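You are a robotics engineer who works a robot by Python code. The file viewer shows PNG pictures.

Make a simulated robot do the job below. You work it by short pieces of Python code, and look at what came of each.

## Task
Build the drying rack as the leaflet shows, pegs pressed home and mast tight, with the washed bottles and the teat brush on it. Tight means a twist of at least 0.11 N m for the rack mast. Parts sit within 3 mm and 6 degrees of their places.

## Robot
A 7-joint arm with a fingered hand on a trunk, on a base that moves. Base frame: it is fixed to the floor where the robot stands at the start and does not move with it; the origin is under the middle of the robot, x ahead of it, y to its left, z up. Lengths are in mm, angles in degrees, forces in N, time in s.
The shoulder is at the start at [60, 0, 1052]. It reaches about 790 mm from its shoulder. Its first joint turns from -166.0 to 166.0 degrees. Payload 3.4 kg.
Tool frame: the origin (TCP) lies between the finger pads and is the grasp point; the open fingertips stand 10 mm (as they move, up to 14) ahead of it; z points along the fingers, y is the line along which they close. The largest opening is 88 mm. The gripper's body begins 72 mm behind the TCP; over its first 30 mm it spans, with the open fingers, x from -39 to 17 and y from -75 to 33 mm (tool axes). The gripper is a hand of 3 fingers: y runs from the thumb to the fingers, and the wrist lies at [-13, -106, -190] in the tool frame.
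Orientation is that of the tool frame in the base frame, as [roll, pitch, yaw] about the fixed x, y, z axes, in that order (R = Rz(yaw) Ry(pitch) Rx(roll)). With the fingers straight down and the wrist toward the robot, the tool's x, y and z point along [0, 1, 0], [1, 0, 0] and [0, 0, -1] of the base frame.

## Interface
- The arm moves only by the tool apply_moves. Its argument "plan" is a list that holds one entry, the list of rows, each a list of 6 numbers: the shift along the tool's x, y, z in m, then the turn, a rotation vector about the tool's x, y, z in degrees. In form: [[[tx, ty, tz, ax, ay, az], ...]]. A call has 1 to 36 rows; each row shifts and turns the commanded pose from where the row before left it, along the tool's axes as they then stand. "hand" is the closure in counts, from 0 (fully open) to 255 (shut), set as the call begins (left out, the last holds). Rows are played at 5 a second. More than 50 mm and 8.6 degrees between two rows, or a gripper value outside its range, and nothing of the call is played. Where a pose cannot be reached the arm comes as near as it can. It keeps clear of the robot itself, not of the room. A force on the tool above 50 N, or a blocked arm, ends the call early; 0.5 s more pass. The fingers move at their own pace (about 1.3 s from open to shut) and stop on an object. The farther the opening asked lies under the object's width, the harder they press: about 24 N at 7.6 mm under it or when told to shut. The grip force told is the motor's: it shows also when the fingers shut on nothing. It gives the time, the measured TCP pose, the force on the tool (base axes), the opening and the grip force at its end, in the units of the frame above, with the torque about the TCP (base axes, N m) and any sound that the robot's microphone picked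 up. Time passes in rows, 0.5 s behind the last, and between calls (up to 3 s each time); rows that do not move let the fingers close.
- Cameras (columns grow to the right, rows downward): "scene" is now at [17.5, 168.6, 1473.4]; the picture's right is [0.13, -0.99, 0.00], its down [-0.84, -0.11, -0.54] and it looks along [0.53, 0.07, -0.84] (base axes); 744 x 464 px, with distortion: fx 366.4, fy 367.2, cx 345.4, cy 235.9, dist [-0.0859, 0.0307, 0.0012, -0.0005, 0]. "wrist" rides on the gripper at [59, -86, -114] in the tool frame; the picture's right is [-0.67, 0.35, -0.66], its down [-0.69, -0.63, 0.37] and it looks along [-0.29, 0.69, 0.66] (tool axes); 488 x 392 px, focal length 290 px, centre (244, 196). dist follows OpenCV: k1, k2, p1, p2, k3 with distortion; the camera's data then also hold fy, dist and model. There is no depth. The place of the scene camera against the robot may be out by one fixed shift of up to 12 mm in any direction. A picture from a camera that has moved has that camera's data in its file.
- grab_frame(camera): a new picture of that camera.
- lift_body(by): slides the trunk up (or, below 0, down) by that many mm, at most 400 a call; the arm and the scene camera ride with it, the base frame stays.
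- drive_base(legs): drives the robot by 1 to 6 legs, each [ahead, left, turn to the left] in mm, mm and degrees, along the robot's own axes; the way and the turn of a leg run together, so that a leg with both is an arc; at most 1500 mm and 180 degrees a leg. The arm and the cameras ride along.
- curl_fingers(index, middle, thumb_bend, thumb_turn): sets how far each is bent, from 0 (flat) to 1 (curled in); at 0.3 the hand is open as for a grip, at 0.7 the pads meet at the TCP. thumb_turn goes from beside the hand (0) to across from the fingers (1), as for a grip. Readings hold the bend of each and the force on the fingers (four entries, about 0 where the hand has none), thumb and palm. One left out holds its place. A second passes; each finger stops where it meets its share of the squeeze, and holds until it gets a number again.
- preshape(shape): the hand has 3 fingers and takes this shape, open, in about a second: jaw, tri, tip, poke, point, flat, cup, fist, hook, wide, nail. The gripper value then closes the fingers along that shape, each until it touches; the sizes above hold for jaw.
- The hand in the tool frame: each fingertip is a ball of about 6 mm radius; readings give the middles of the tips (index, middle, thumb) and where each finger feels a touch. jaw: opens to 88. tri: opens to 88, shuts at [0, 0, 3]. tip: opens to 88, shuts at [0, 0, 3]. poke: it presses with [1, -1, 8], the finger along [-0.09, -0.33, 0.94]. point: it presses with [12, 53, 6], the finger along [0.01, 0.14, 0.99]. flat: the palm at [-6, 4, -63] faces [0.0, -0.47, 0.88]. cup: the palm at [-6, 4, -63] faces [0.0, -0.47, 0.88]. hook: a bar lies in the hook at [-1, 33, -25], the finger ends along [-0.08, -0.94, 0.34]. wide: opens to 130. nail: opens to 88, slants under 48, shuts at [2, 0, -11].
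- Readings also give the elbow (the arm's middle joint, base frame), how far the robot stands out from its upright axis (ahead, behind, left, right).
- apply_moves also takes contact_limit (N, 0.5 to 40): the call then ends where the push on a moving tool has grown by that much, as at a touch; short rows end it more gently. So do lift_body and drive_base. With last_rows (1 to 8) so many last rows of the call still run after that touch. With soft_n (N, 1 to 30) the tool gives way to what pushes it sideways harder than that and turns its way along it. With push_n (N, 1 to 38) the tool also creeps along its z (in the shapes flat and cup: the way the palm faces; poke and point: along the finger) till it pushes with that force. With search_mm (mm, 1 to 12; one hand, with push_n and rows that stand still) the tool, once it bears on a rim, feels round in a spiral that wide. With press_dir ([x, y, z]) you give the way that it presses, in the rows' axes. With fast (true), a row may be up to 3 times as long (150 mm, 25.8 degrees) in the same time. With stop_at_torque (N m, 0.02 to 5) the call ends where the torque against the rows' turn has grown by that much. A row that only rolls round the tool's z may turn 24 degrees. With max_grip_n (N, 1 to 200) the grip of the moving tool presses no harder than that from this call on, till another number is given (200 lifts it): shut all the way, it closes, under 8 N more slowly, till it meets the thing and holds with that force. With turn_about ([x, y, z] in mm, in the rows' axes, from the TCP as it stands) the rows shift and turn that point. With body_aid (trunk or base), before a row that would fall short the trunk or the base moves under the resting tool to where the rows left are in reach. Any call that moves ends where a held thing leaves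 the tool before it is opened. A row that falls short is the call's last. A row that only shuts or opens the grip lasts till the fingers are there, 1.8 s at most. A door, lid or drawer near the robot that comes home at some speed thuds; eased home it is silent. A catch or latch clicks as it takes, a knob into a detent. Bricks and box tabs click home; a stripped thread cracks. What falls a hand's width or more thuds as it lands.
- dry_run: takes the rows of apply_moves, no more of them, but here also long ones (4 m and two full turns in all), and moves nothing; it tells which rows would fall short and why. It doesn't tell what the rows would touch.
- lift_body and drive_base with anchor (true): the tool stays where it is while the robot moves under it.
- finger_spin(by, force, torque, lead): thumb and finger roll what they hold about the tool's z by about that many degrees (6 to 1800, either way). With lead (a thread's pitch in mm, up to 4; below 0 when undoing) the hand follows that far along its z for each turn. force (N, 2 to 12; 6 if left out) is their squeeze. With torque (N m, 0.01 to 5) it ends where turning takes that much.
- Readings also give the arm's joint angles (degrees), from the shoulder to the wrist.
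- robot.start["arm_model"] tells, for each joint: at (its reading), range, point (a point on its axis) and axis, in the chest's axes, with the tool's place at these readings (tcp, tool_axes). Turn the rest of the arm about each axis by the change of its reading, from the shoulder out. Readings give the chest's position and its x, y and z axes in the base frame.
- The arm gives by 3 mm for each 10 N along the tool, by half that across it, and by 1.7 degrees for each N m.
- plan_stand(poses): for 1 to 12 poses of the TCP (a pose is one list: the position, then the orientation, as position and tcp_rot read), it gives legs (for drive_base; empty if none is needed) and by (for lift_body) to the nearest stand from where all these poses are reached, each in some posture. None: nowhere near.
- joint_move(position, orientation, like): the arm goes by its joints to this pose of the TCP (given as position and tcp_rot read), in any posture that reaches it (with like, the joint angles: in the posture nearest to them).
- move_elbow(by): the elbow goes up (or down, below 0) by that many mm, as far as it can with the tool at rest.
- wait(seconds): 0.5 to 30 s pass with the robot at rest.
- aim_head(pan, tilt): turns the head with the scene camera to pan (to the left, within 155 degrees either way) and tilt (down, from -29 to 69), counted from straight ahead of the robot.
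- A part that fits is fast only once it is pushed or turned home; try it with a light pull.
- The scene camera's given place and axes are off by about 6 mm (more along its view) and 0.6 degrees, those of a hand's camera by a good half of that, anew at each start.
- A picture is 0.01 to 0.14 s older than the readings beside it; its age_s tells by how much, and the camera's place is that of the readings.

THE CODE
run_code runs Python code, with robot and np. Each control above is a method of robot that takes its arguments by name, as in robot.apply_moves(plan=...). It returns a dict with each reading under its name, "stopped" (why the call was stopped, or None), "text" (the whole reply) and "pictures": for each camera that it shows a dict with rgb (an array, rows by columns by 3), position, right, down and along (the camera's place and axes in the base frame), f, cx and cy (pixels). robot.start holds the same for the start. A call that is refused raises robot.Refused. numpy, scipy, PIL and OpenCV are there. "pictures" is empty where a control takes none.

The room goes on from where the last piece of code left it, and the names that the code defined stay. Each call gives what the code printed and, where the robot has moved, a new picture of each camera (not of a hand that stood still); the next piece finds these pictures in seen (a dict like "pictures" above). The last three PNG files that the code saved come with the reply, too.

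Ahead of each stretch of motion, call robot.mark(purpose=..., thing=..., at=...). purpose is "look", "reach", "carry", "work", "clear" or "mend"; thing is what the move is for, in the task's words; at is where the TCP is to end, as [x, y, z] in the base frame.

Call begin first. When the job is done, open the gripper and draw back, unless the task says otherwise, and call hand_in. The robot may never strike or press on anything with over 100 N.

Request:
begin()

```text
The code runs in /workdir/runs/start0.
t: 0.0
position: [384.2, -168.9, 1054.8]
tcp_rot: [-179.9, 0.0, 90.0]
contact_force: [0.3, 0.7, -0.3]
torque: [-0.01, -0.01, -0.01]
grip_width: 87.3
grasp_force: 0.1
shape: jaw
bend: [0.3, 0.3, 0.3, 0.97]
finger forces: [0.0, 0.0, 0.0, 0.0, 0.0, 0.0]
fingertips: [[4.6, 48.4, 2.5], [-9.1, 50.5, 3.3], [-0.3, -49.5, 1.8]]
joint angles: [5.0, -13.9, -30.7, 120.8, 21.1, 42.6, -48.8]
elbow: [24.1, -14.3, 1310.0]
trunk travel left (down, up): [-525.0, 65.0]
robot x, y, heading: [1.9, -1.8, 0.1]
stands out: [449.0, 245.0, 243.0, 236.0]
chest position: [-1.9, 1.0, 1051.2]
chest axes: [[1.0, 0.0, 0.0007], [0.0, 1.0, -0.0003], [-0.0007, 0.0003, 1.0]]
head pan, tilt: [7.4, 57.5]
at 0 s; pictures: scene, wrist
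```

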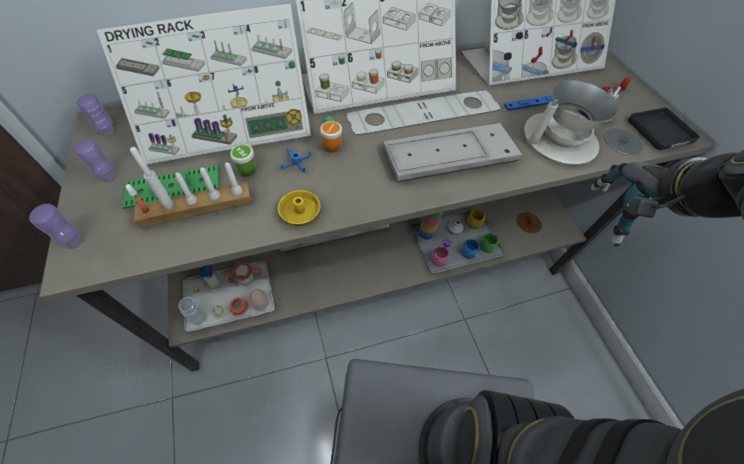

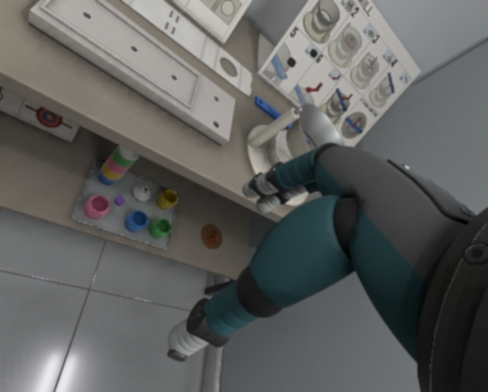

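```python
from PIL import Image
import cv2
print(robot.start.keys())
p=robot.start['pictures']['scene']
print({k:v for k,v in p.items() if k!='rgb'})
print({k:v for k,v in robot.start['pictures']['wrist'].items() if k!='rgb'})
print(robot.start['arm_model'])
def crop(p,x0,y0,x1,y1,s,name):
    im=p['rgb'] if isinstance(p,dict) else p
    c=im[y0:y1,x0:x1]
    c=cv2.resize(c,None,fx=s,fy=s,interpolation=cv2.INTER_CUBIC)
    Image.fromarray(c).save(name)
crop(p,90,0,330,170,5,'a.png')
crop(p,20,80,360,260,4,'b.png')
crop(p,340,60,720,220,4,'c.png')
```

```text
dict_keys(['stopped', 'text', 't', 'position', 'tcp_rot', 'contact_force', 'torque', 'grip_width', 'grasp_force', 'shape', 'bend', 'finger forces', 'fingertips', 'joint angles', 'elbow', 'trunk travel left (down, up)', 'robot x, y, heading', 'stands out', 'chest position', 'chest axes', 'head pan, tilt', 'pictures', 'arm_model'])
{'position': array([  17.5,  168.6, 1473.4]), 'right': array([ 1.286e-01, -9.917e-01,  4.000e-04]), 'down': array([-0.8356, -0.1085, -0.5385]), 'along': array([ 0.5341,  0.0689, -0.8426]), 'f': 366.4, 'cx': 345.4, 'cy': 235.9, 'fy': 367.2, 'dist': array([-0.0859,  0.0307,  0.0012, -0.0005,  0.    ]), 'model': 'radial', 'age_s': 0.03}
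{'position': array([ 299.1, -109.5, 1167.8]), 'right': array([ 0.3482, -0.67  ,  0.6557]), 'down': array([-0.6284, -0.6858, -0.3672]), 'along': array([ 0.6957, -0.2842, -0.6598]), 'f': 289.7, 'cx': 244.0, 'cy': 196.0, 'age_s': 0.021}
{'at': [5.01, -13.92, -30.67, 120.78, 21.11, 42.65, -48.82], 'range': [[-164.0, 164.0], [-84.0, 118.0], [-147.0, 147.0], [2.0, 147.0], [-164.0, 164.0], [-115.0, 115.0], [-172.0, 172.0]], 'point': [[60.6, -0.3, -153.2], [60.7, -0.3, 0.3], [42.0, 1.3, 76.2], [25.4, -14.8, 260.2], [111.6, -75.1, 260.6], [280.3, -182.8, 193.0], [322.4, -182.8, 137.1]], 'axis': [[-0.0007, 0.0003, -1.0], [0.0873, 0.9962, 0.0002], [-0.239, 0.0207, 0.9708], [0.5684, 0.8136, 0.1226], [0.7987, -0.5098, -0.3197], [0.6014, 0.6583, 0.4527], [0.6013, 0.0002, -0.799]], 'slides': [False, False, False, False, False, False, False], 'tcp': [386.1, -170.0, 3.2], 'tool_axes': [[0.0, 1.0, 0.0002], [1.0, 0.0, -0.0007], [-0.0007, 0.0002, -1.0]]}
at 0 s; pictures: a.png, b.png, c.png
```

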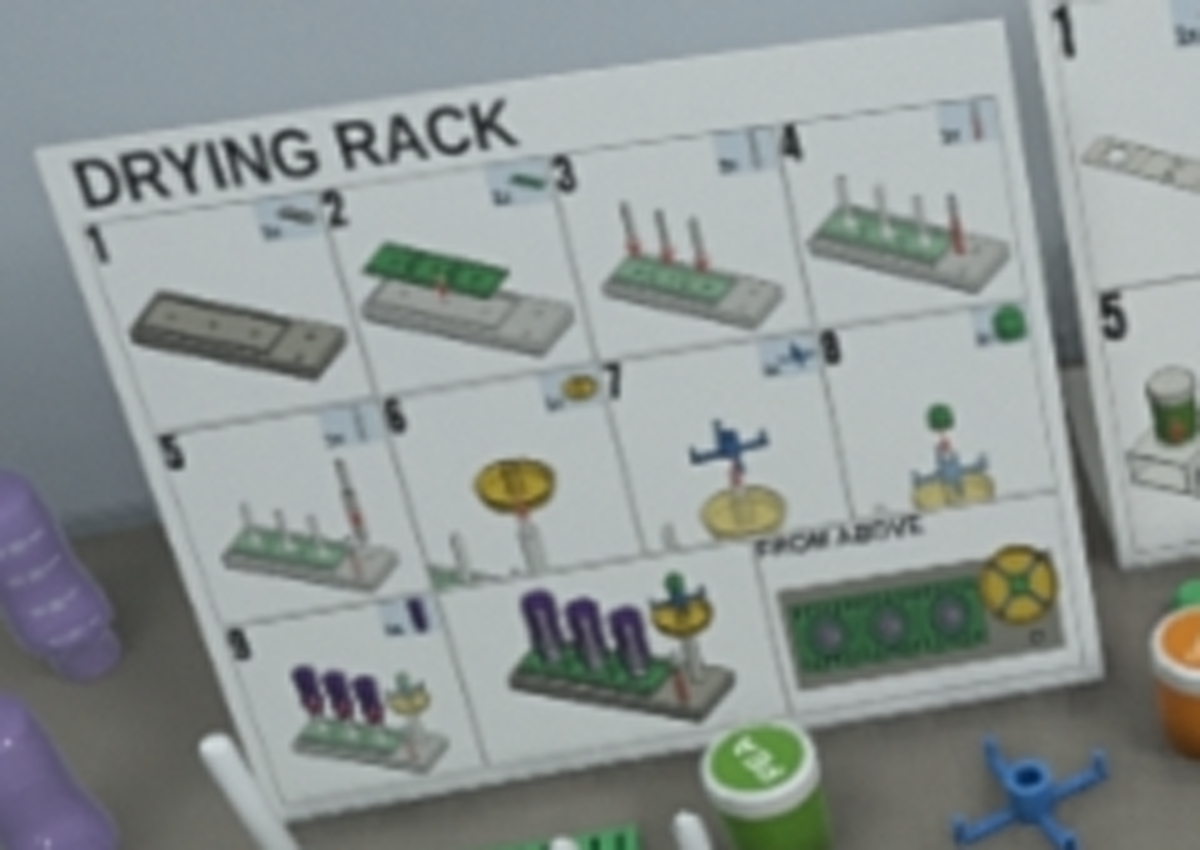

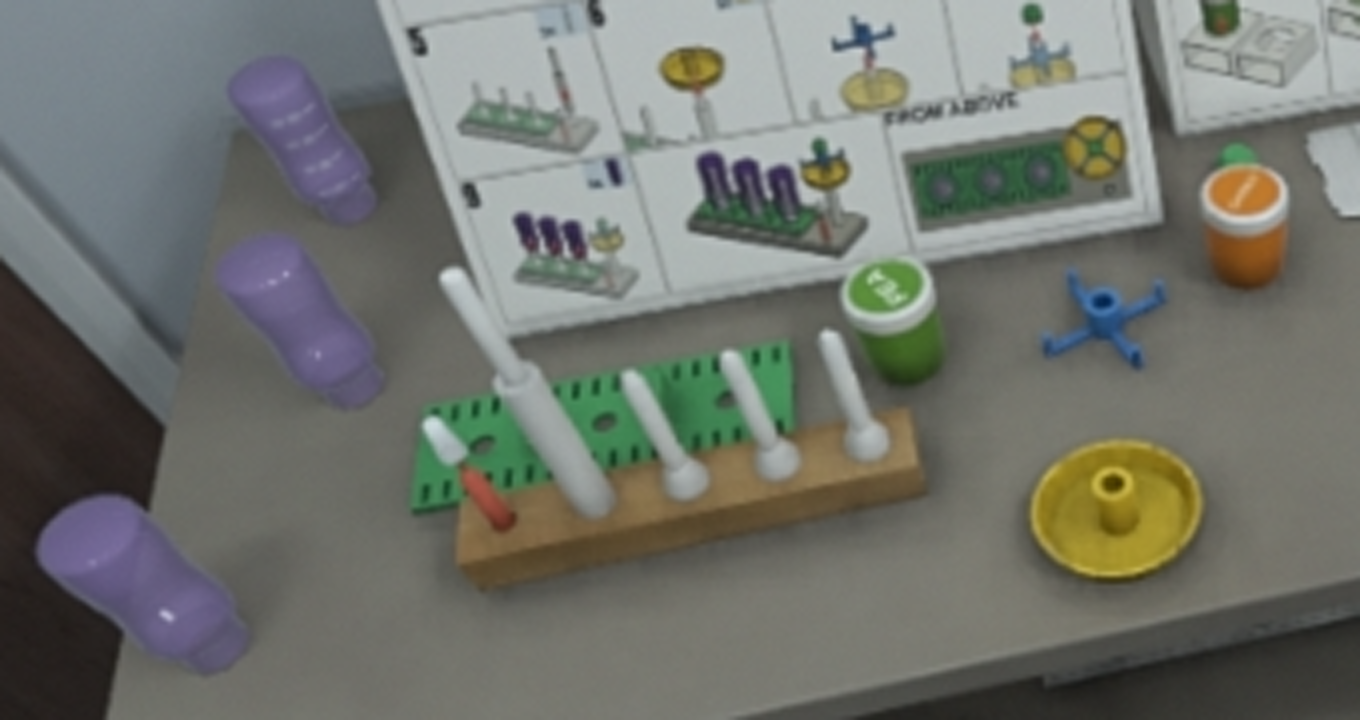

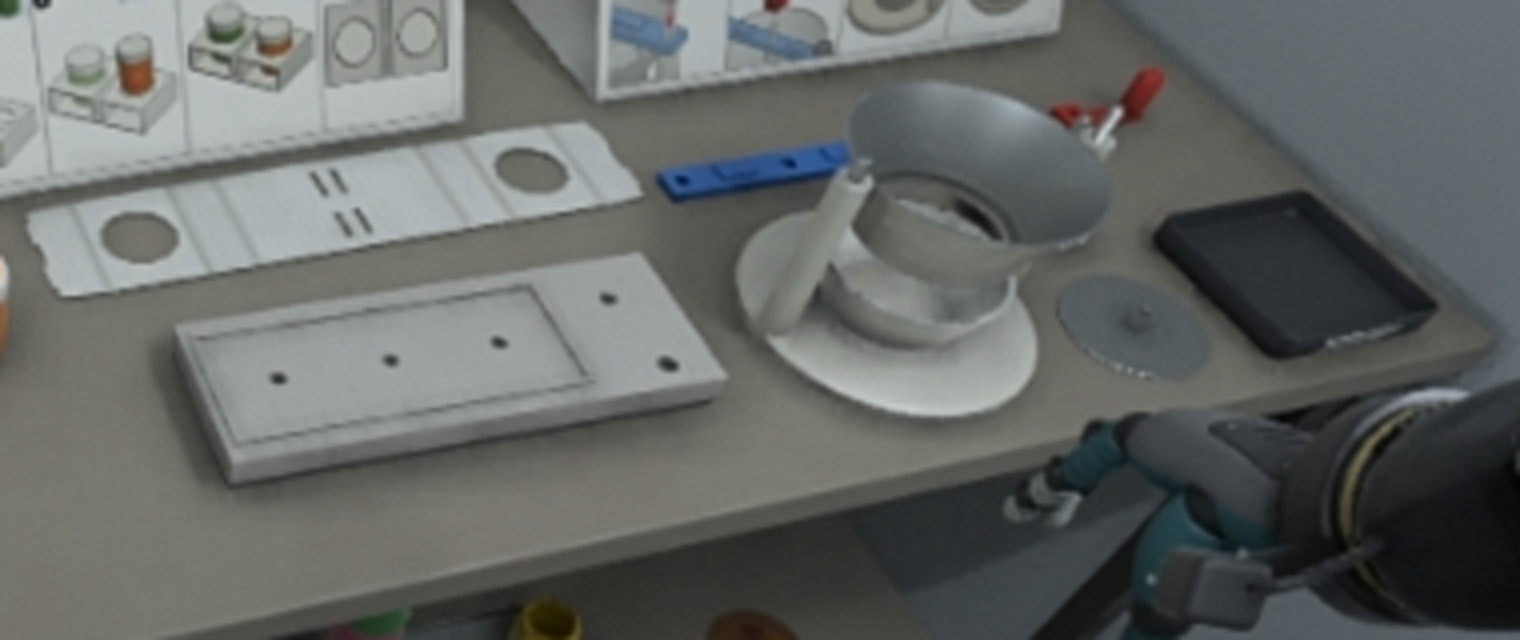

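```python
from scipy.spatial.transform import Rotation as Rot
def avg(cam,n=6):
    fr=[robot.grab_frame(camera=cam) for _ in range(n)]
    ps=[f['pictures'][cam] for f in fr]
    p=dict(ps[-1]); p['rgb']=np.clip(np.mean([q['rgb'].astype(float) for q in ps],0)+.5,0,255).astype(np.uint8)
    return p
def KD(p):
    K=np.array([[p['f'],0,p['cx']],[0,p.get('fy',p['f']),p['cy']],[0,0,1.]])
    D=np.array(p.get('dist',np.zeros(5)),float)
    return K,D
def RC(p): return np.array([p['right'],p['down'],p['along']],float).T
def ray(p,u,v):
    K,D=KD(p)
    xy=cv2.undistortPointsIter(np.array([[[u,v]]],float),K,D,None,None,(cv2.TERM_CRITERIA_COUNT|cv2.TERM_CRITERIA_EPS,50,1e-9))[0,0]
    d=RC(p)@np.array([xy[0],xy[1],1.]); return np.array(p['position'],float),d/np.linalg.norm(d)
def onz(p,u,v,z):
    o,d=ray(p,u,v); return o+d*(z-o[2])/d[2]
def proj(p,P):
    P=np.atleast_2d(np.array(P,float)); K,D=KD(p)
    c=(P-p['position'])@RC(p)
    uv,_=cv2.projectPoints(c,np.zeros(3),np.zeros(3),K,D); return uv[:,0,:]
def tri(obs):
    A=np.zeros((3,3));b=np.zeros(3);rs=[]
    for p,u,v in obs:
        o,d=ray(p,u,v);M=np.eye(3)-np.outer(d,d);A+=M;b+=M@o;rs.append((o,M))
    X=np.linalg.solve(A,b); return X,[round(float(np.linalg.norm(M@(X-o))),1) for o,M in rs]
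np.set_printoptions(precision=1,suppress=True,linewidth=160)
S0=avg('scene',10);W0=avg('wrist',6)
def gcrop(p,x0,y0,x1,y1,s,name,step=10,marks=None,gain=1.0):
    im=p['rgb'] if isinstance(p,dict) else p
    c=im[y0:y1,x0:x1]
    c=cv2.resize(c,None,fx=s,fy=s,interpolation=cv2.INTER_CUBIC)
    if gain!=1: c=np.clip(c.astype(float)*gain,0,255).astype(np.uint8)
    c=np.ascontiguousarray(c)
    if step:
        for x in range((x0+step-1)//step*step,x1,step):
            X=int((x-x0+.5)*s); cv2.line(c,(X,0),(X,8),(255,255,0),1); cv2.putText(c,str(x),(X-12,20),0,0.4,(255,255,0),1)
        for y in range((y0+step-1)//step*step,y1,step):
            Y=int((y-y0+.5)*s); cv2.line(c,(0,Y),(8,Y),(255,255,0),1); cv2.putText(c,str(y),(10,Y+4),0,0.4,(255,255,0),1)
    if marks is not None:
        for u,v in marks:
            X=int((u-x0+.5)*s);Y=int((v-y0+.5)*s); cv2.drawMarker(c,(X,Y),(255,0,0),cv2.MARKER_CROSS,9,1)
    Image.fromarray(c).save(name)
gcrop(W0,10,0,270,160,5,'a.png',20)
gcrop(S0,95,0,320,170,6,'b.png',0)
print(robot.grab_frame(camera='scene')['text'])
```

```text
taken
at 0 s; pictures: a.png, b.png
```

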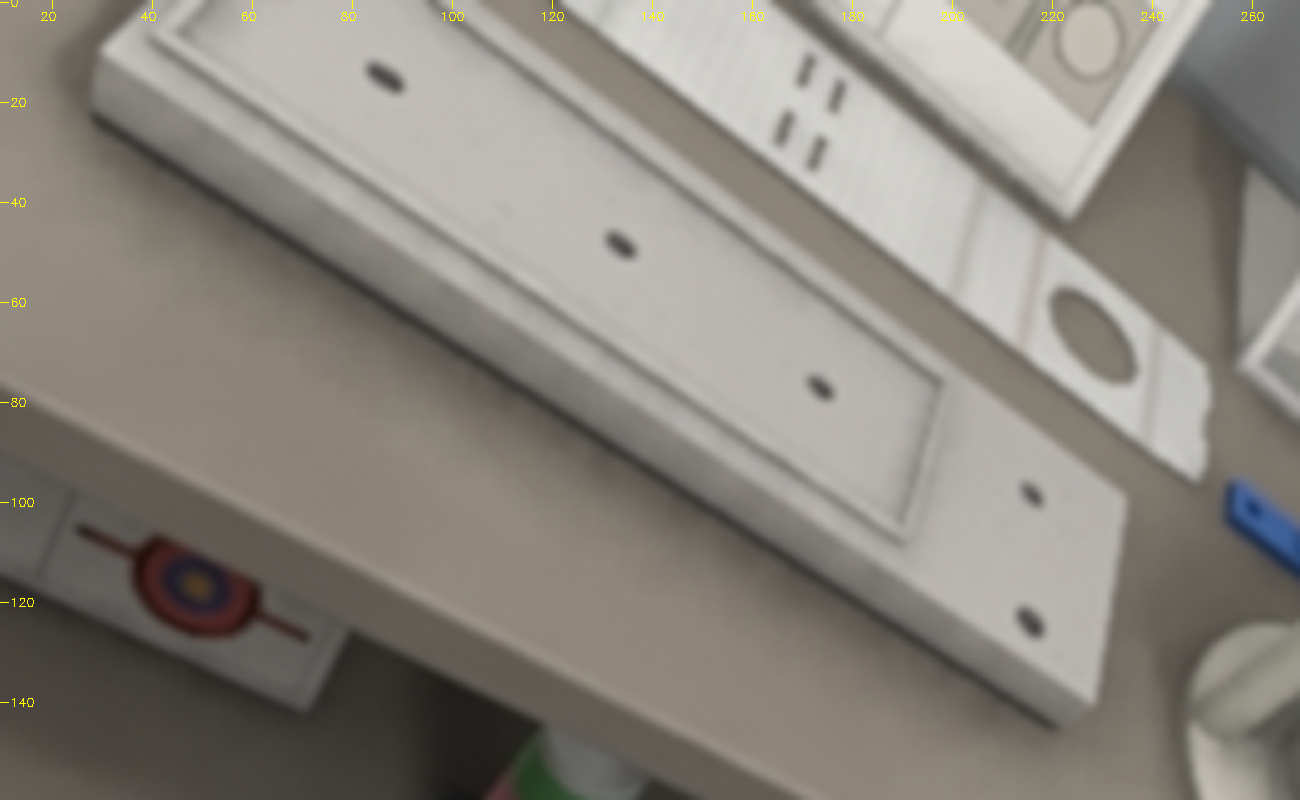

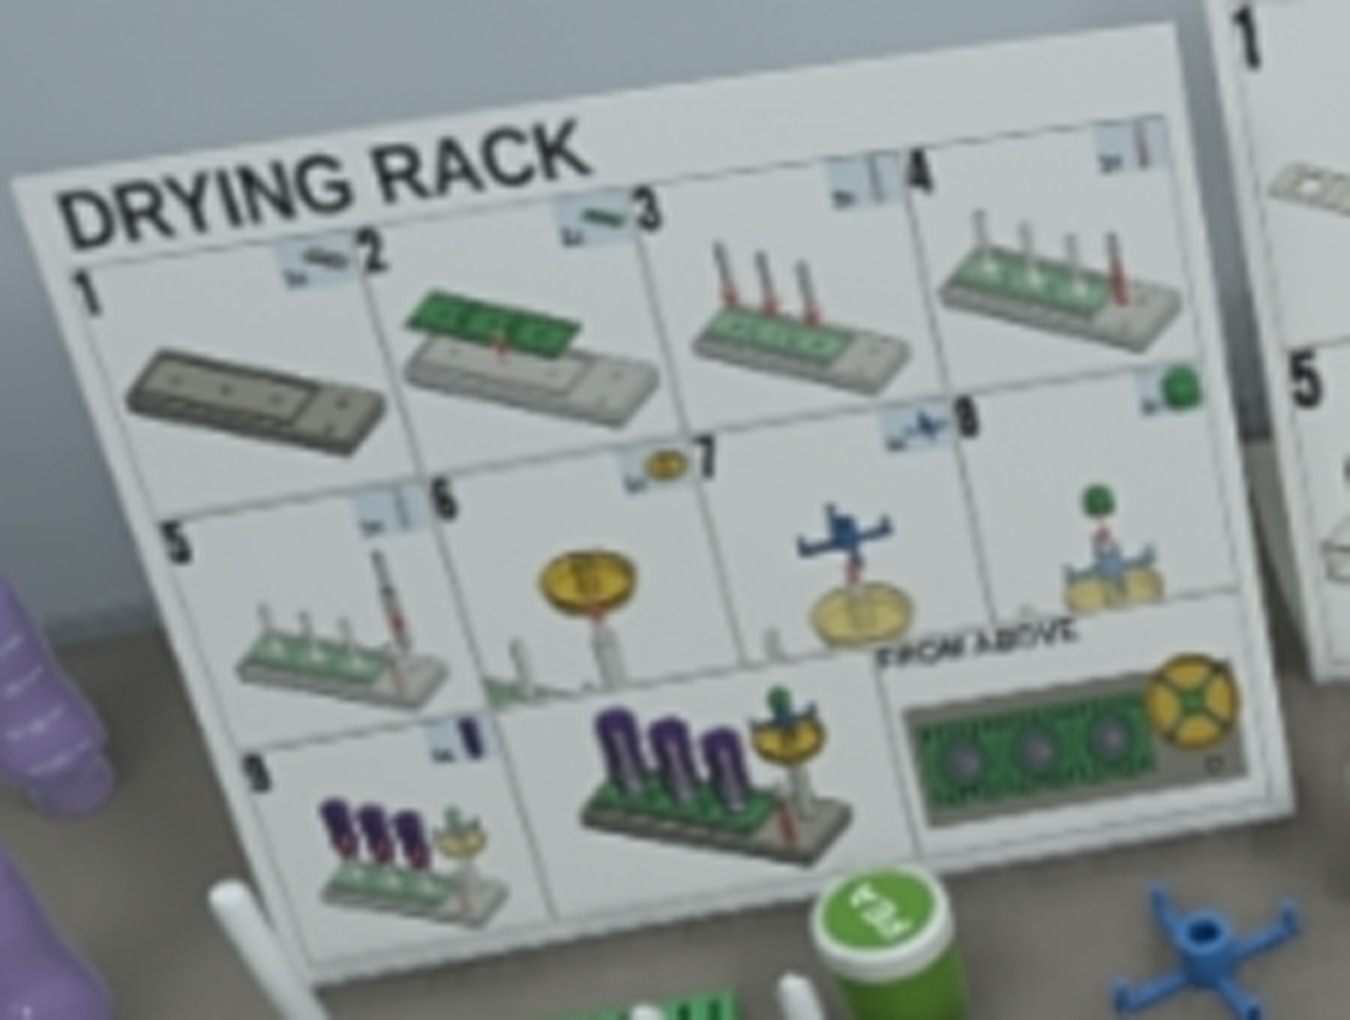

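```python
def blob(p,u,v,r=5,dark=True):
    g=p['rgb'].astype(float).mean(2)
    for _ in range(3):
        x0,y0=int(round(u))-r,int(round(v))-r
        c=g[y0:y0+2*r+1,x0:x0+2*r+1]
        bg=np.percentile(c,75) if dark else np.percentile(c,25)
        w=(bg-c) if dark else (c-bg)
        w=np.clip(w-0.25*w.max(),0,None)
        yy,xx=np.mgrid[y0:y0+2*r+1,x0:x0+2*r+1]
        u,v=(w*xx).sum()/w.sum(),(w*yy).sum()/w.sum()
    return float(u),float(v)
hs=[(340+279/4,60+378/4),(340+391/4,60+360/4),(340+499/4,60+342/4),(340+608/4,60+298/4),(340+668/4,60+364/4)]
hw=[(10+385/5,77/5),(10+621/5,244/5),(10+820/5,387/5),(10+1031/5,493/5),(10+1030/5,621/5)]
for a,b in zip(hs,hw):
    a=blob(S0,*a,r=4);b=blob(W0,*b,r=5)
    print(np.array(a),np.array(b),*tri([(S0,*a),(W0,*b)]))
print('corner bottom',tri([(S0,340+232/4-.5,60+484/4-.5),(W0,10+93/5-.5,120/5-.5)]))
print('corner bottom',tri([(S0,340+714/4-.5,60+402/4-.5),(W0,10+1055/5-.5,728/5-.5)]))
print('corner top',tri([(S0,340+725/4-.5,60+377/4-.5),(W0,10+1095/5-.5,705/5-.5)]))
print('card hole',tri([(S0,340+531/4-.5,60+171/4-.5),(W0,10+1094/5-.5,336/5-.5)]))
```

```text
[409.2 154.2] [86.6 15.1] [666.   98.2 845.6] [0.9, 0.9]
[437.3 149.7] [133.7  48.6] [687.2  31.3 849.1] [0.8, 0.8]
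[464.3 145.2] [173.7  77.2] [708.4 -34.2 852.4] [0.5, 0.5]
[491.5 134.2] [216.   98.5] [ 753.9 -103.7  855.7] [0.1, 0.1]
[506.6 150.7] [215.7 124.1] [ 696.2 -133.   860.2] [0.2, 0.2]
corner bottom (array([597.7, 120.6, 824.3]), [0.6, 0.6])
corner bottom (array([ 681.9, -163.2,  848. ]), [0.5, 0.5])
corner top (array([ 692.3, -167.1,  859.2]), [0.5, 0.5])
card hole (array([907.9, -72.9, 830.7]), [0.9, 0.9])
at 0 s; pictures: none, as the robot has not moved
```

```python
ZT=830
pts={'edgeL':(40,295),'edgeM':(380,219),'edgeR':(712,145),'backL':(78,112),'bot1':(72,240),'bot2':(107,175),'bot3':(106,129),'blockFL':(140,226),'blockFR':(252,203),'matFL':(123,208),'matBL':(126,183),'matBR':(218,166),'dish':(300,210),'cross':(296,161),'pea':(246,167),'orange':(332,145),'ball':(329,122),'leafL':(148,164),'leafR':(311,136),'baseFL':(398,181),'baseFR':(518,160),'mill':(562,138),'shelf':(170,345)}
for k,v in pts.items(): print(k,onz(S0,*v,ZT))
for k,v in {'legL':(195,368),'legR':(555,272),'wall1':(570,270),'wall2':(680,420),'robot FL':(350,362),'shelfL':(170,345)}.items(): print(k,onz(S0,*v,0))
def ortho(p,z,xr,yr,s,name,grid=50):
    xs=np.arange(xr[1],xr[0],-1/s);ys=np.arange(yr[1],yr[0],-1/s)
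    Y,X=np.meshgrid(ys,xs)
    P=np.stack([X.ravel(),Y.ravel(),np.full(X.size,z)],1)
    uv=proj(p,P).reshape(X.shape+(2,)).astype(np.float32)
    im=cv2.remap(p['rgb'],uv[...,0],uv[...,1],cv2.INTER_CUBIC)
    if grid:
        for x in range(int(np.ceil(xr[0]/grid)*grid),int(xr[1]),grid):
            r=int((xr[1]-x)*s);cv2.line(im,(0,r),(10,r),(255,255,0),1);cv2.putText(im,str(x),(12,r+4),0,0.4,(255,255,0),1)
        for y in range(int(np.ceil(yr[0]/grid)*grid),int(yr[1]),grid):
            c=int((yr[1]-y)*s);cv2.line(im,(c,0),(c,10),(255,255,0),1);cv2.putText(im,str(y),(c-14,22),0,0.4,(255,255,0),1)
    if name: Image.fromarray(im).save(name)
    return im
_=ortho(S0,ZT,(200,1200),(-700,900),0.9,'a.png',100)
```

```text
edgeL [211.4 801.5 830. ]
edgeM [477.6 153.  830. ]
edgeR [ 838.6 -713.8  830. ]
backL [ 739.8 1022.4  830. ]
bot1 [339.8 803.9 830. ]
bot2 [524.9 816.5 830. ]
bot3 [680.6 902.6 830. ]
blockFL [393.4 667.4 830. ]
blockFR [484.6 438.4 830. ]
matFL [435.1 728.9 830. ]
matBL [506.2 756.3 830. ]
matBR [583.7 551.1 830. ]
dish [479.1 328.3 830. ]
cross [622.2 366.8 830. ]
pea [588.5 482.2 830. ]
orange [687.3 288.8 830. ]
ball [771.6 309.5 830. ]
leafL [570.6 728.6 830. ]
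leafR [712.9 346.8 830. ]
baseFL [590.3 119.8 830. ]
baseFR [ 700.4 -172.5  830. ]
mill [ 800.4 -302.8  830. ]
shelf [156.2 502.4 830. ]
legL [262.3 799.   -0. ]
legR [ 881.4 -694.6   -0. ]
wall1 [ 900.9 -768.9   -0. ]
wall2 [  298.5 -1074.2     0. ]
robot FL [370.1 195.4   0. ]
shelfL [335.2 933.    0. ]
at 0 s; pictures: a.png
```

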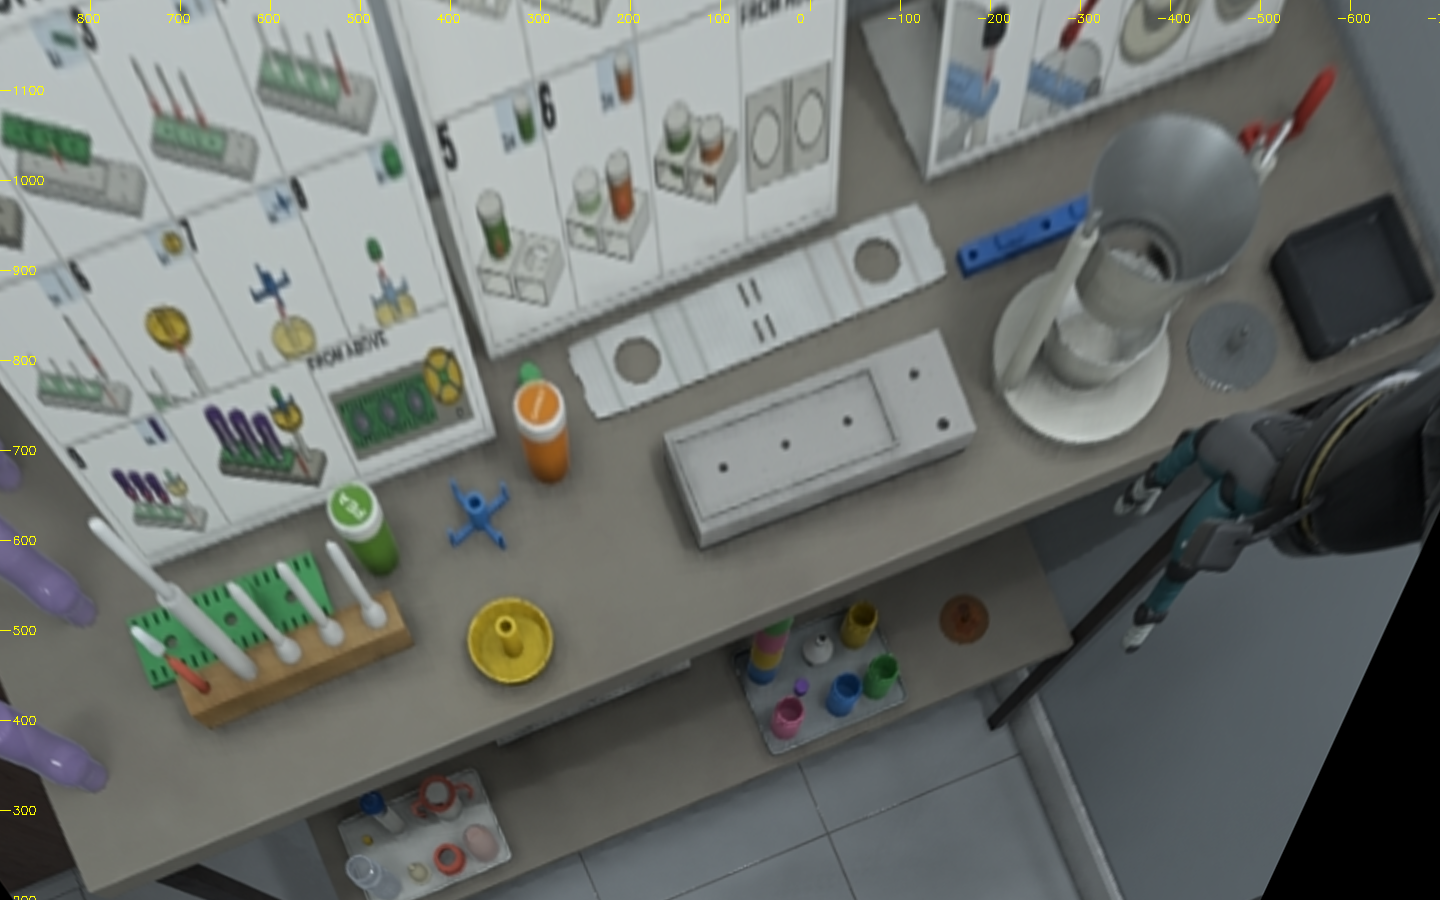

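```python
for z in (0,150,250,300,350,400):
    print(z,onz(S0,349,361,z),onz(S0,532,380,z),onz(S0,338,410,z))
TH=np.radians(22.5)
U=np.array([np.cos(TH),np.sin(TH),0]);V=np.array([-np.sin(TH),np.cos(TH),0]);Z=np.array([0,0,1.])
def T(u,v,z): return U*u+V*v+Z*z
def uvz(P): P=np.array(P,float); return np.array([P@U,P@V,P[2]])
for k,v in pts.items(): print(k,uvz(onz(S0,*v,ZT)))
for z in (300,400,500): print('shelf',z,uvz(onz(S0,170,345,z)),uvz(onz(S0,585,238,z)))
gcrop(S0,300,300,744,464,3,'a.png',20)
gcrop(S0,110,130,270,235,8,'b.png',10)
```

```text
0 [373.5 199.8   0. ] [ 383.9 -521.6    0. ] [189.4 217.9   0. ]
150 [337.2 196.6 150. ] [ 346.6 -451.3  150. ] [171.9 212.8 150. ]
250 [313.1 194.5 250. ] [ 321.7 -404.5  250. ] [160.2 209.5 250. ]
300 [301.  193.4 300. ] [ 309.3 -381.1  300. ] [154.4 207.8 300. ]
350 [288.9 192.4 350. ] [ 296.8 -357.6  350. ] [148.6 206.2 350. ]
400 [276.8 191.3 400. ] [ 284.4 -334.2  400. ] [142.7 204.5 400. ]
edgeL [502.  659.6 830. ]
edgeM [499.8 -41.4 830. ]
edgeR [ 501.6 -980.4  830. ]
backL [1074.7  661.5  830. ]
bot1 [621.5 612.7 830. ]
bot2 [797.4 553.5 830. ]
bot3 [974.2 573.5 830. ]
blockFL [618.9 466.  830. ]
blockFR [615.5 219.6 830. ]
matFL [680.9 506.9 830. ]
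matBL [757. 505. 830.]
matBR [750.2 285.8 830. ]
dish [568.2 119.9 830. ]
cross [715.2 100.8 830. ]
pea [728.2 220.3 830. ]
orange [745.5   3.8 830. ]
ball [831.3  -9.3 830. ]
leafL [806.  454.7 830. ]
leafR [791.3  47.6 830. ]
baseFL [ 591.2 -115.2  830. ]
baseFR [ 581.1 -427.4  830. ]
mill [ 623.6 -586.1  830. ]
shelf [336.6 404.3 830. ]
shelf 300 [547.4 614.6 300. ] [ 551.3 -951.9  300. ]
shelf 400 [507.6 575.  400. ] [ 511.2 -858.1  400. ]
shelf 500 [467.8 535.3 500. ] [ 471.1 -764.3  500. ]
at 0 s; pictures: a.png, b.png
```

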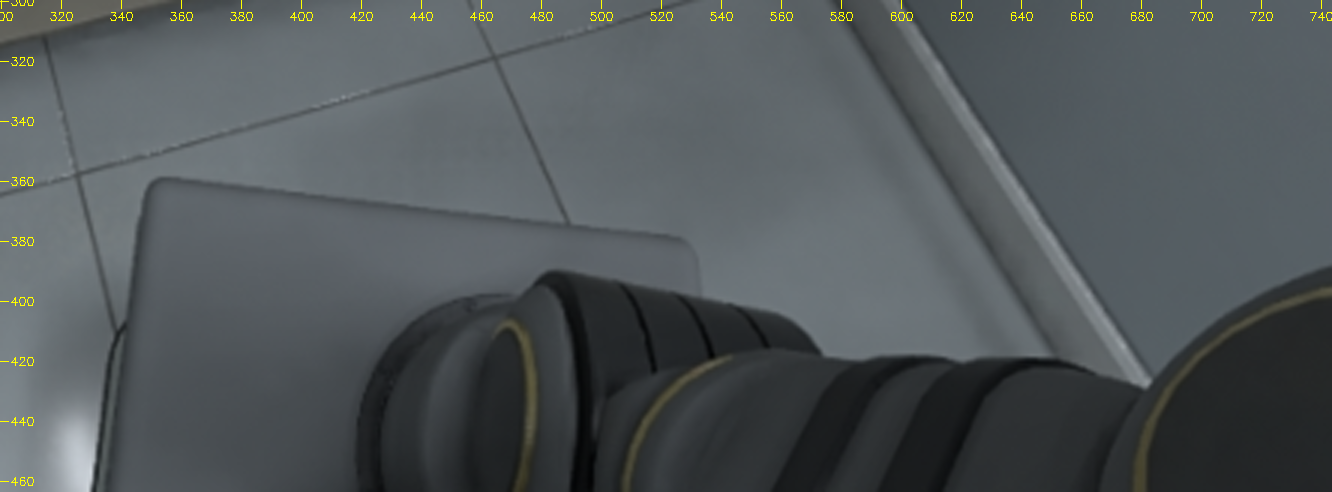

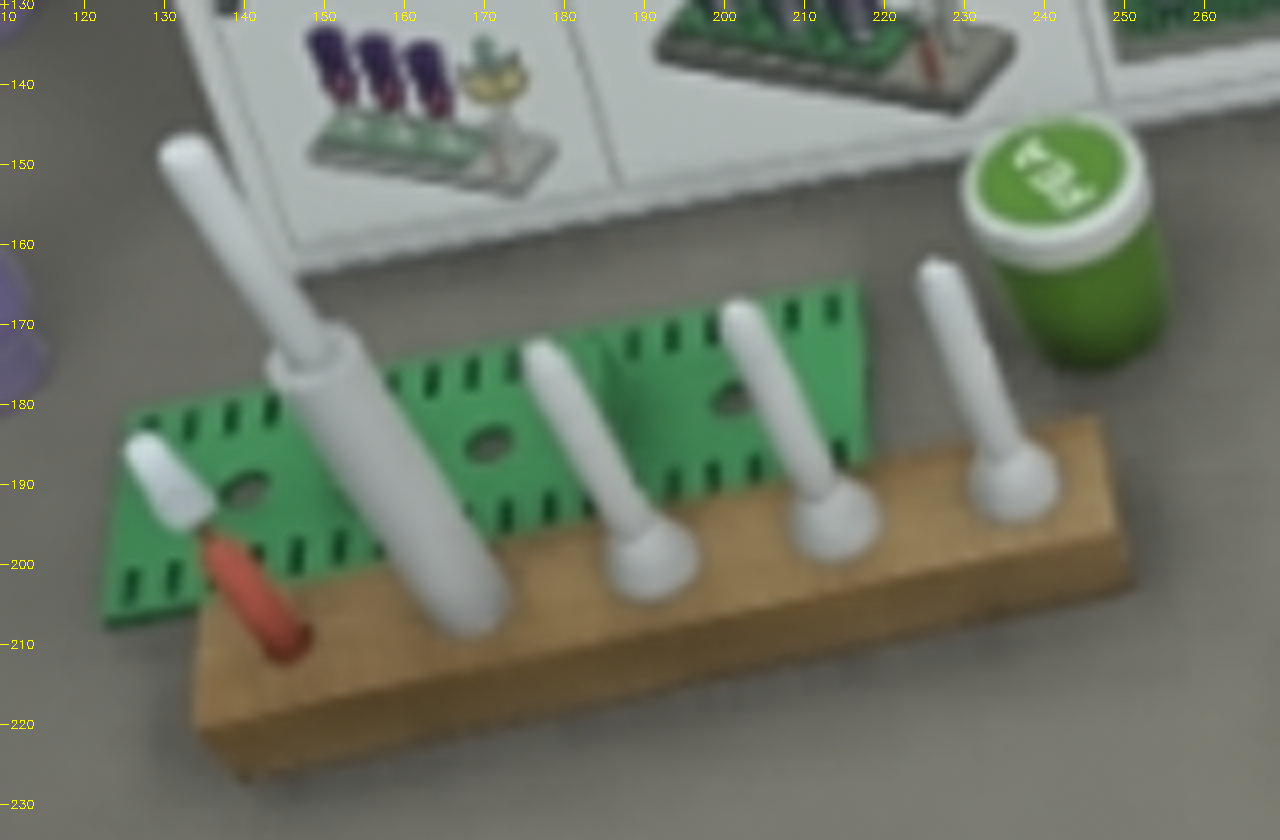

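```python
from scipy.optimize import least_squares
AM=robot.start['arm_model']
AQ=np.array(AM['at']);AP=np.array(AM['point']);AA=np.array(AM['axis']);AA/=np.linalg.norm(AA,axis=1)[:,None]
ARNG=np.array(AM['range']);ATCP=np.array(AM['tcp']);AR=np.array(AM['tool_axes']).T
def fk(q):
    R=np.eye(3);t=np.zeros(3);pts=[]
    for i in range(7):
        pts.append(R@AP[i]+t)
        Ri=Rot.from_rotvec(AA[i]*np.radians(q[i]-AQ[i])).as_matrix()
        t=R@(AP[i]-Ri@AP[i])+t;R=R@Ri
    return R@ATCP+t,R@AR,np.array(pts)
def ik(P,R,q0,w=0.05):
    def f(q):
        p,r,_=fk(q); return np.r_[p-P,Rot.from_matrix(r@R.T).as_rotvec()*300,w*(q-q0)]
    s=least_squares(f,np.clip(q0,ARNG[:,0]+.1,ARNG[:,1]-.1),bounds=(ARNG[:,0],ARNG[:,1]))
    return s.x,np.linalg.norm(s.fun[:6])
def Rdown(yaw_t,tilt=0):
    # yaw_t: direction of tool y (thumb->fingers) from the table's depth axis, to the left; tilt: fingers lean toward tool y
    a=TH+np.radians(yaw_t)
    y=np.array([np.cos(a),np.sin(a),0]);z=np.array([0,0,-1.]);x=np.cross(y,z)
    R=np.array([x,y,z]).T
    return R@Rot.from_euler('x',-tilt,degrees=True).as_matrix()
def chest(us,vs,h=0,z=1051): 
    return T(us,vs,z),Rot.from_euler('z',TH+np.radians(h)).as_matrix()
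def test(stand,items,q0=AQ):
    c,C=chest(*stand);q=q0
    for n,(u,v,z,y) in items.items():
        q,e=ik(C.T@(T(u,v,z)-c),C.T@Rdown(y),q)
        print(f'{n:10s} err {e:5.1f}',q,'elbow',uvz(C@fk(q)[2][3]+c))
items={'mat90':(718,360,845,90),'matp90':(646,-270,865,90),'mat-90':(718,360,845,-90),'matp-90':(646,-270,865,-90),'mat0':(718,396,845,0),'peg':(637,345,920,0),'pegp':(646,-304,920,0),'brush':(637,445,920,20),'mast':(637,395,1020,20),'mastp':(657,-384,1060,-20),'dish':(568,120,860,0),'ball':(820,-9,845,0),'bot1':(621,613,950,50),'bot2':(797,553,950,45)}
for st in [(230,30),(230,100)]:
    print(st);test(st,items)
```

```text
(230, 30)
mat90      err   0.1 [-18.4  51.3  13.1  75.6  35.1  42.4 -88.8] elbow [ 500.9  107.8 1188.1]
matp90     err   0.1 [  47.4   62.6   -0.8   49.6   24.7   96.4 -141.5] elbow [ 457.6 -152.5 1140.7]
mat-90     err  21.9 [ -40.4   86.9   54.    13.9  101.5 -111.1  -42.3] elbow [ 471.5  220.1 1045.3]
matp-90    err 145.3 [  29.9   87.7   49.8    2.    97.4  -90.3 -116.3] elbow [ 530.2  -77.6 1039.3]
mat0       err   0.1 [ -6.4  73.7  69.8  81.6  71.1 -72.  -85.9] elbow [ 538.9   89.7 1112.9]
peg        err   0.0 [  9.3  61.7  83.6 108.6  78.2 -81.4 -77.9] elbow [ 524.3   25.9 1171.3]
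pegp       err   0.1 [ 73.   30.5  23.3  97.2  31.7  36.1 -77.8] elbow [ 350.4 -118.6 1259.8]
brush      err   0.3 [-80.9  36.5 -33.4  91.6  -6.2  26.5  43. ] elbow [ 337.5  202.1 1243.8]
mast       err   0.0 [-82.6  18.8 -36.9  96.1 -11.3  36.6  37.6] elbow [ 325.3  135.7 1289.1]
mastp      err   0.1 [ -83.4  -51.1 -102.9   69.3  -41.9   57.1  -12.6] elbow [ 300.3 -180.2 1209. ]
dish       err  37.5 [-119.1  -55.7  -91.3  147.  -108.6   62.9   99.2] elbow [ 425.7 -142.  1197.3]
ball       err   0.1 [-121.6  -72.7 -105.8   98.4 -104.    44.8   51.3] elbow [ 450.6 -167.3 1119.6]
bot1       err 186.9 [-164.   -68.8  -90.   108.9 -103.8   42.    57.4] elbow [ 533.7   -4.4 1145.2]
bot2       err 171.8 [-164.   -79.7  -90.    90.5 -104.9   43.4   40. ] elbow [ 546.5   -8.1 1097.5]
(230, 100)
mat90      err   0.1 [ -9.1  45.9  14.   85.7  37.8  43.5 -98.7] elbow [ 496.8  141.2 1208.8]
matp90     err  21.8 [  52.4   81.6    0.1   14.1   23.5  110.9 -138.9] elbow [ 451.2 -108.3 1055.2]
mat-90     err   0.2 [-62.7  78.8 -59.9  45.5  26.7  93.6 116.2] elbow [ 435.7  316.1 1085. ]
matp-90    err   0.1 [ -1.8  49.9 -52.2  96.7  13.8  26.1  48.1] elbow [ 504.3   79.1 1202.8]
mat0       err   0.1 [-72.2  45.8 -39.2  97.7  -0.3  17.4  49.2] elbow [ 374.2  288.3 1213.9]
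peg        err   0.1 [-102.6   24.2  -64.6  122.   -11.    20.    54.9] elbow [ 294.9  223.4 1283. ]
pegp       err   0.2 [ -81.2  -63.3 -110.4   77.7  -35.3   47.1  -40.7] elbow [ 286.2 -140.6 1157.5]
brush      err  16.9 [-164.   -70.4  -90.1  112.  -109.    73.3   82.5] elbow [ 536.    64.9 1138.6]
mast       err   0.0 [-156.8  -65.4  -74.8  109.9  -96.8   82.7   72. ] elbow [ 518.    37.9 1167.5]
mastp      err   0.3 [-101.2  -77.5  -63.    35.9  -90.9   81.3  -21.2] elbow [ 369.4 -140.6 1122.7]
dish       err  51.4 [ -96.7  -84.   -88.1  147.  -114.5   73.2   68.8] elbow [ 355.  -153.5 1079.6]
ball       err   0.1 [-112.7  -84.   -97.4   94.2 -104.8   49.9   34.8] elbow [ 422.1 -126.7 1074. ]
bot1       err 125.3 [-164.   -67.1  -90.   108.4 -100.    45.8   55. ] elbow [ 530.8   66.4 1152.6]
bot2       err 115.6 [-164.   -78.4  -90.    87.2  -99.8   47.2   34.5] elbow [ 545.4   62.2 1103.5]
at 0 s; pictures: none, as the robot has not moved
```

```python
def show(r,keys=('stopped','t','position','tcp_rot','contact_force','torque','grip_width','grasp_force','joint angles','robot x, y, heading')):
    global last
    last=r
    print('; '.join(f'{k}: {r.get(k)}' for k in keys if k in r)); print('  uvz',uvz(r['position']))
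robot.mark(purpose='reach',thing='drying rack parts (stand at the table)',at=T(614,-129,1055).tolist())
r=robot.drive_base(legs=[[219,85,22.5]]);print(r['text'])
show(r)
robot.mark(purpose='look',thing='mat and pegs',at=list(map(float,r['position'])))
r=robot.aim_head(pan=5,tilt=50);show(r)
S1=avg('scene',10);W1=avg('wrist',6)
print(uvz(S1['position']),uvz(W1['position']))
```

```text
t: 1.9
position: [616.3, 117.8, 1056.0]
tcp_rot: [179.9, 0.0, 112.7]
contact_force: [-0.6, -0.1, -0.6]
torque: [-0.02, 0.01, 0.01]
grip_width: 87.4
grasp_force: 0.0
shape: jaw
bend: [0.3, 0.3, 0.3, 0.97]
finger forces: [0.0, 0.0, 0.0, 0.0, 0.1, 0.0]
fingertips: [[4.6, 48.4, 2.5], [-9.1, 50.5, 3.3], [-0.3, -49.5, 1.8]]
joint angles: [5.0, -14.0, -30.6, 120.8, 21.0, 42.6, -48.7]
elbow: [221.6, 119.9, 1312.6]
trunk travel left (down, up): [-525.0, 65.0]
robot x, y, heading: [198.6, 127.2, 22.7]
stands out: [448.0, 265.0, 265.0, 261.0]
chest position: [195.4, 126.0, 1051.4]
chest axes: [[0.9226, 0.3858, 0.0011], [-0.3858, 0.9226, -0.0001], [-0.001, -0.0003, 1.0]]
head pan, tilt: [7.4, 57.5]
stopped: None; t: 1.9; position: [616.3, 117.8, 1056.0]; tcp_rot: [179.9, 0.0, 112.7]; contact_force: [-0.6, -0.1, -0.6]; torque: [-0.02, 0.01, 0.01]; grip_width: 87.4; grasp_force: 0.0; joint angles: [5.0, -14.0, -30.6, 120.8, 21.0, 42.6, -48.7]; robot x, y, heading: [198.6, 127.2, 22.7]
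  uvz [ 614.5 -127.  1056. ]
stopped: None; t: 2.9; position: [616.4, 117.7, 1056.0]; tcp_rot: [179.9, 0.0, 112.7]; contact_force: [-0.6, 0.1, 0.5]; torque: [0.04, 0.02, -0.02]; grip_width: 87.4; grasp_force: 0.1; joint angles: [5.0, -14.0, -30.6, 120.8, 21.1, 42.6, -48.8]; robot x, y, heading: [198.5, 127.0, 22.7]
  uvz [ 614.5 -127.1 1056. ]
[ 256.3  206.6 1484.3] [ 529.5  -68.5 1168.6]
at 3 s; pictures: scene, wrist
```

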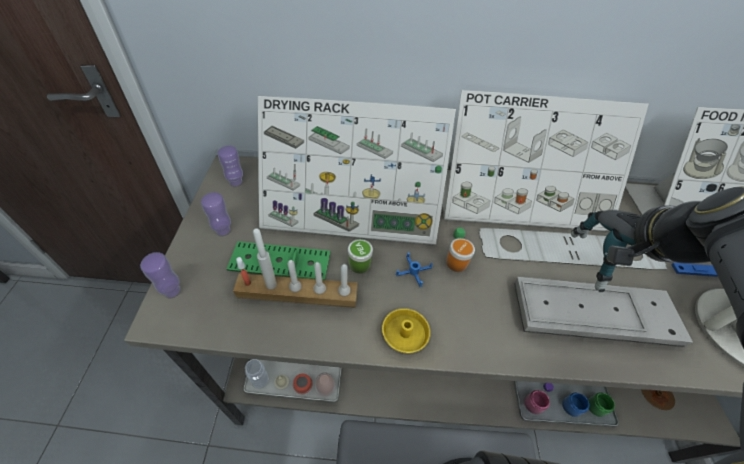

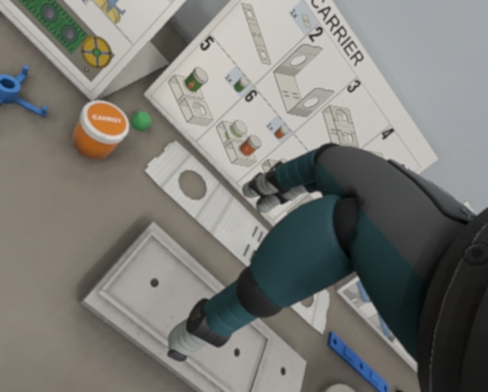

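```python
gcrop(S1,250,90,460,250,6,'a.png',0)
gcrop(S1,220,220,380,315,8,'b.png',10)
gcrop(S1,375,215,495,360,7,'c.png',10)
```

```text
at 3 s; pictures: a.png, b.png, c.png
```

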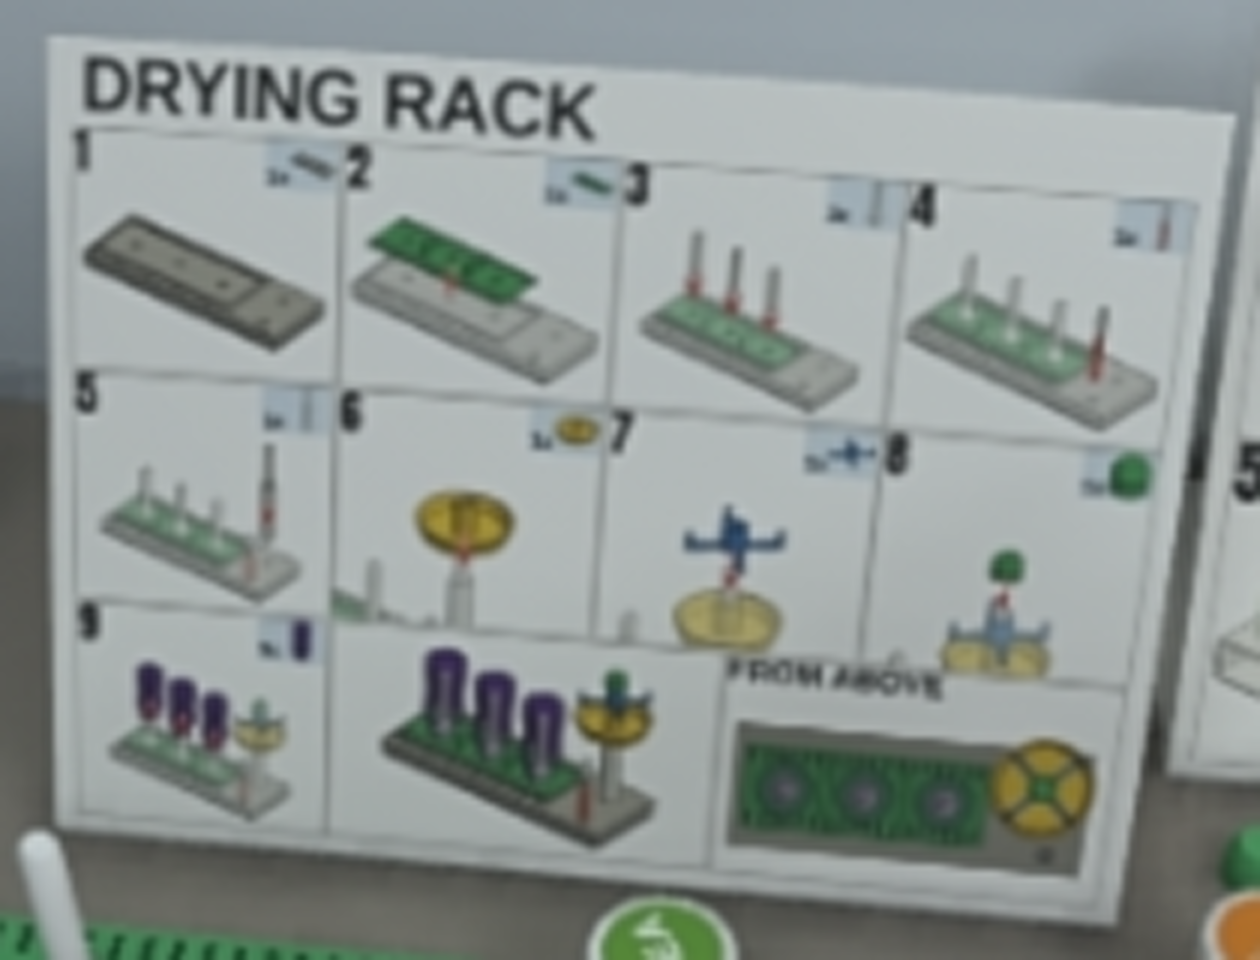

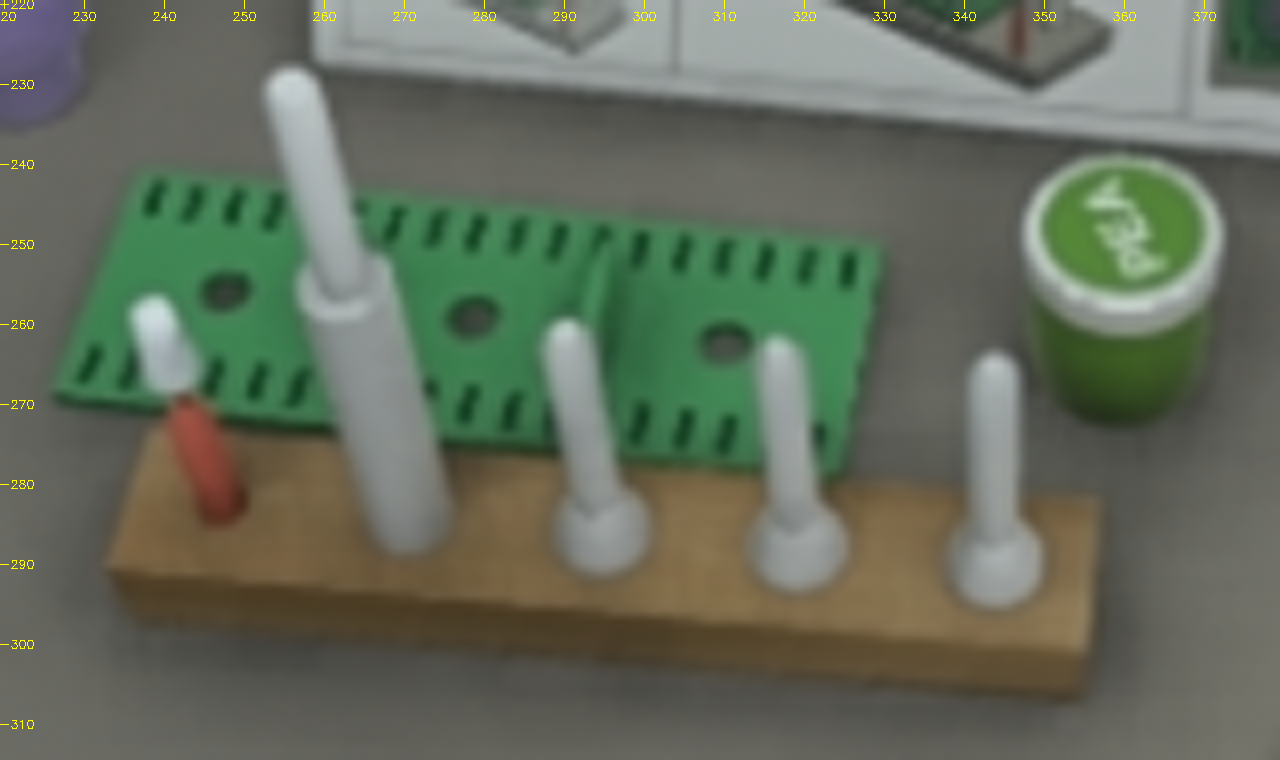

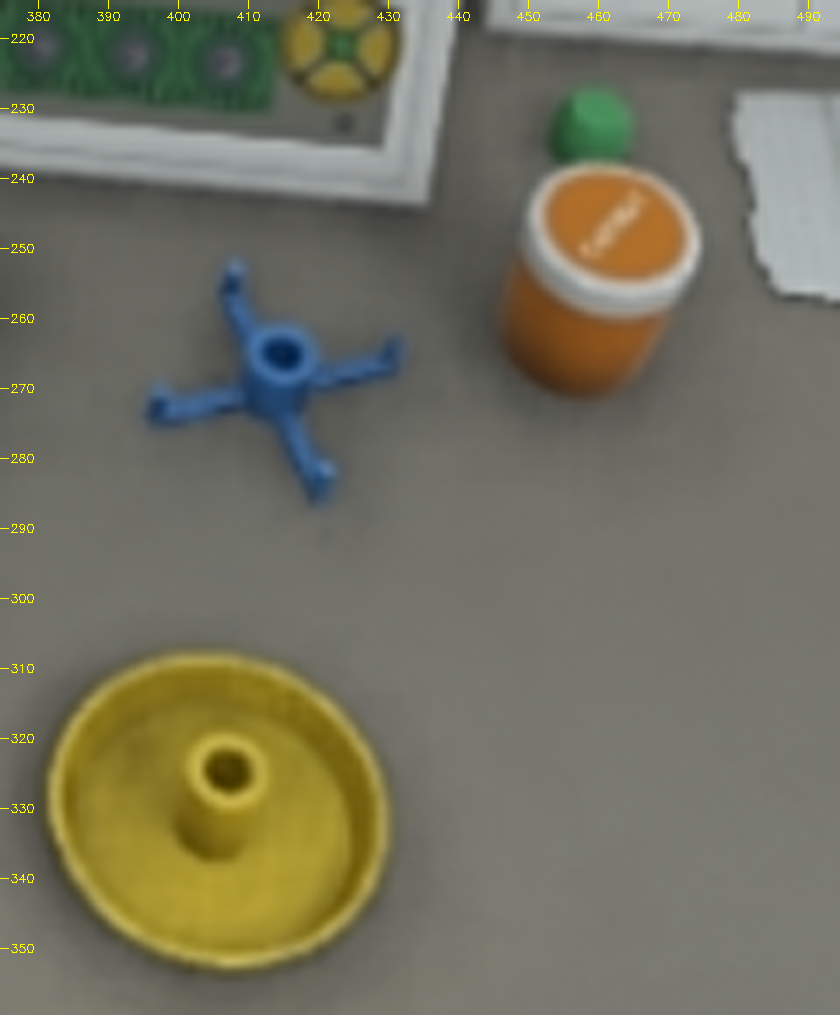

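```python
gcrop(S1,505,215,705,355,7,'a.png',10)
gcrop(W1,60,200,330,392,5,'b.png',10)
gcrop(W1,0,20,240,220,5,'c.png',10)
```

```text
at 3 s; pictures: a.png, b.png, c.png
```

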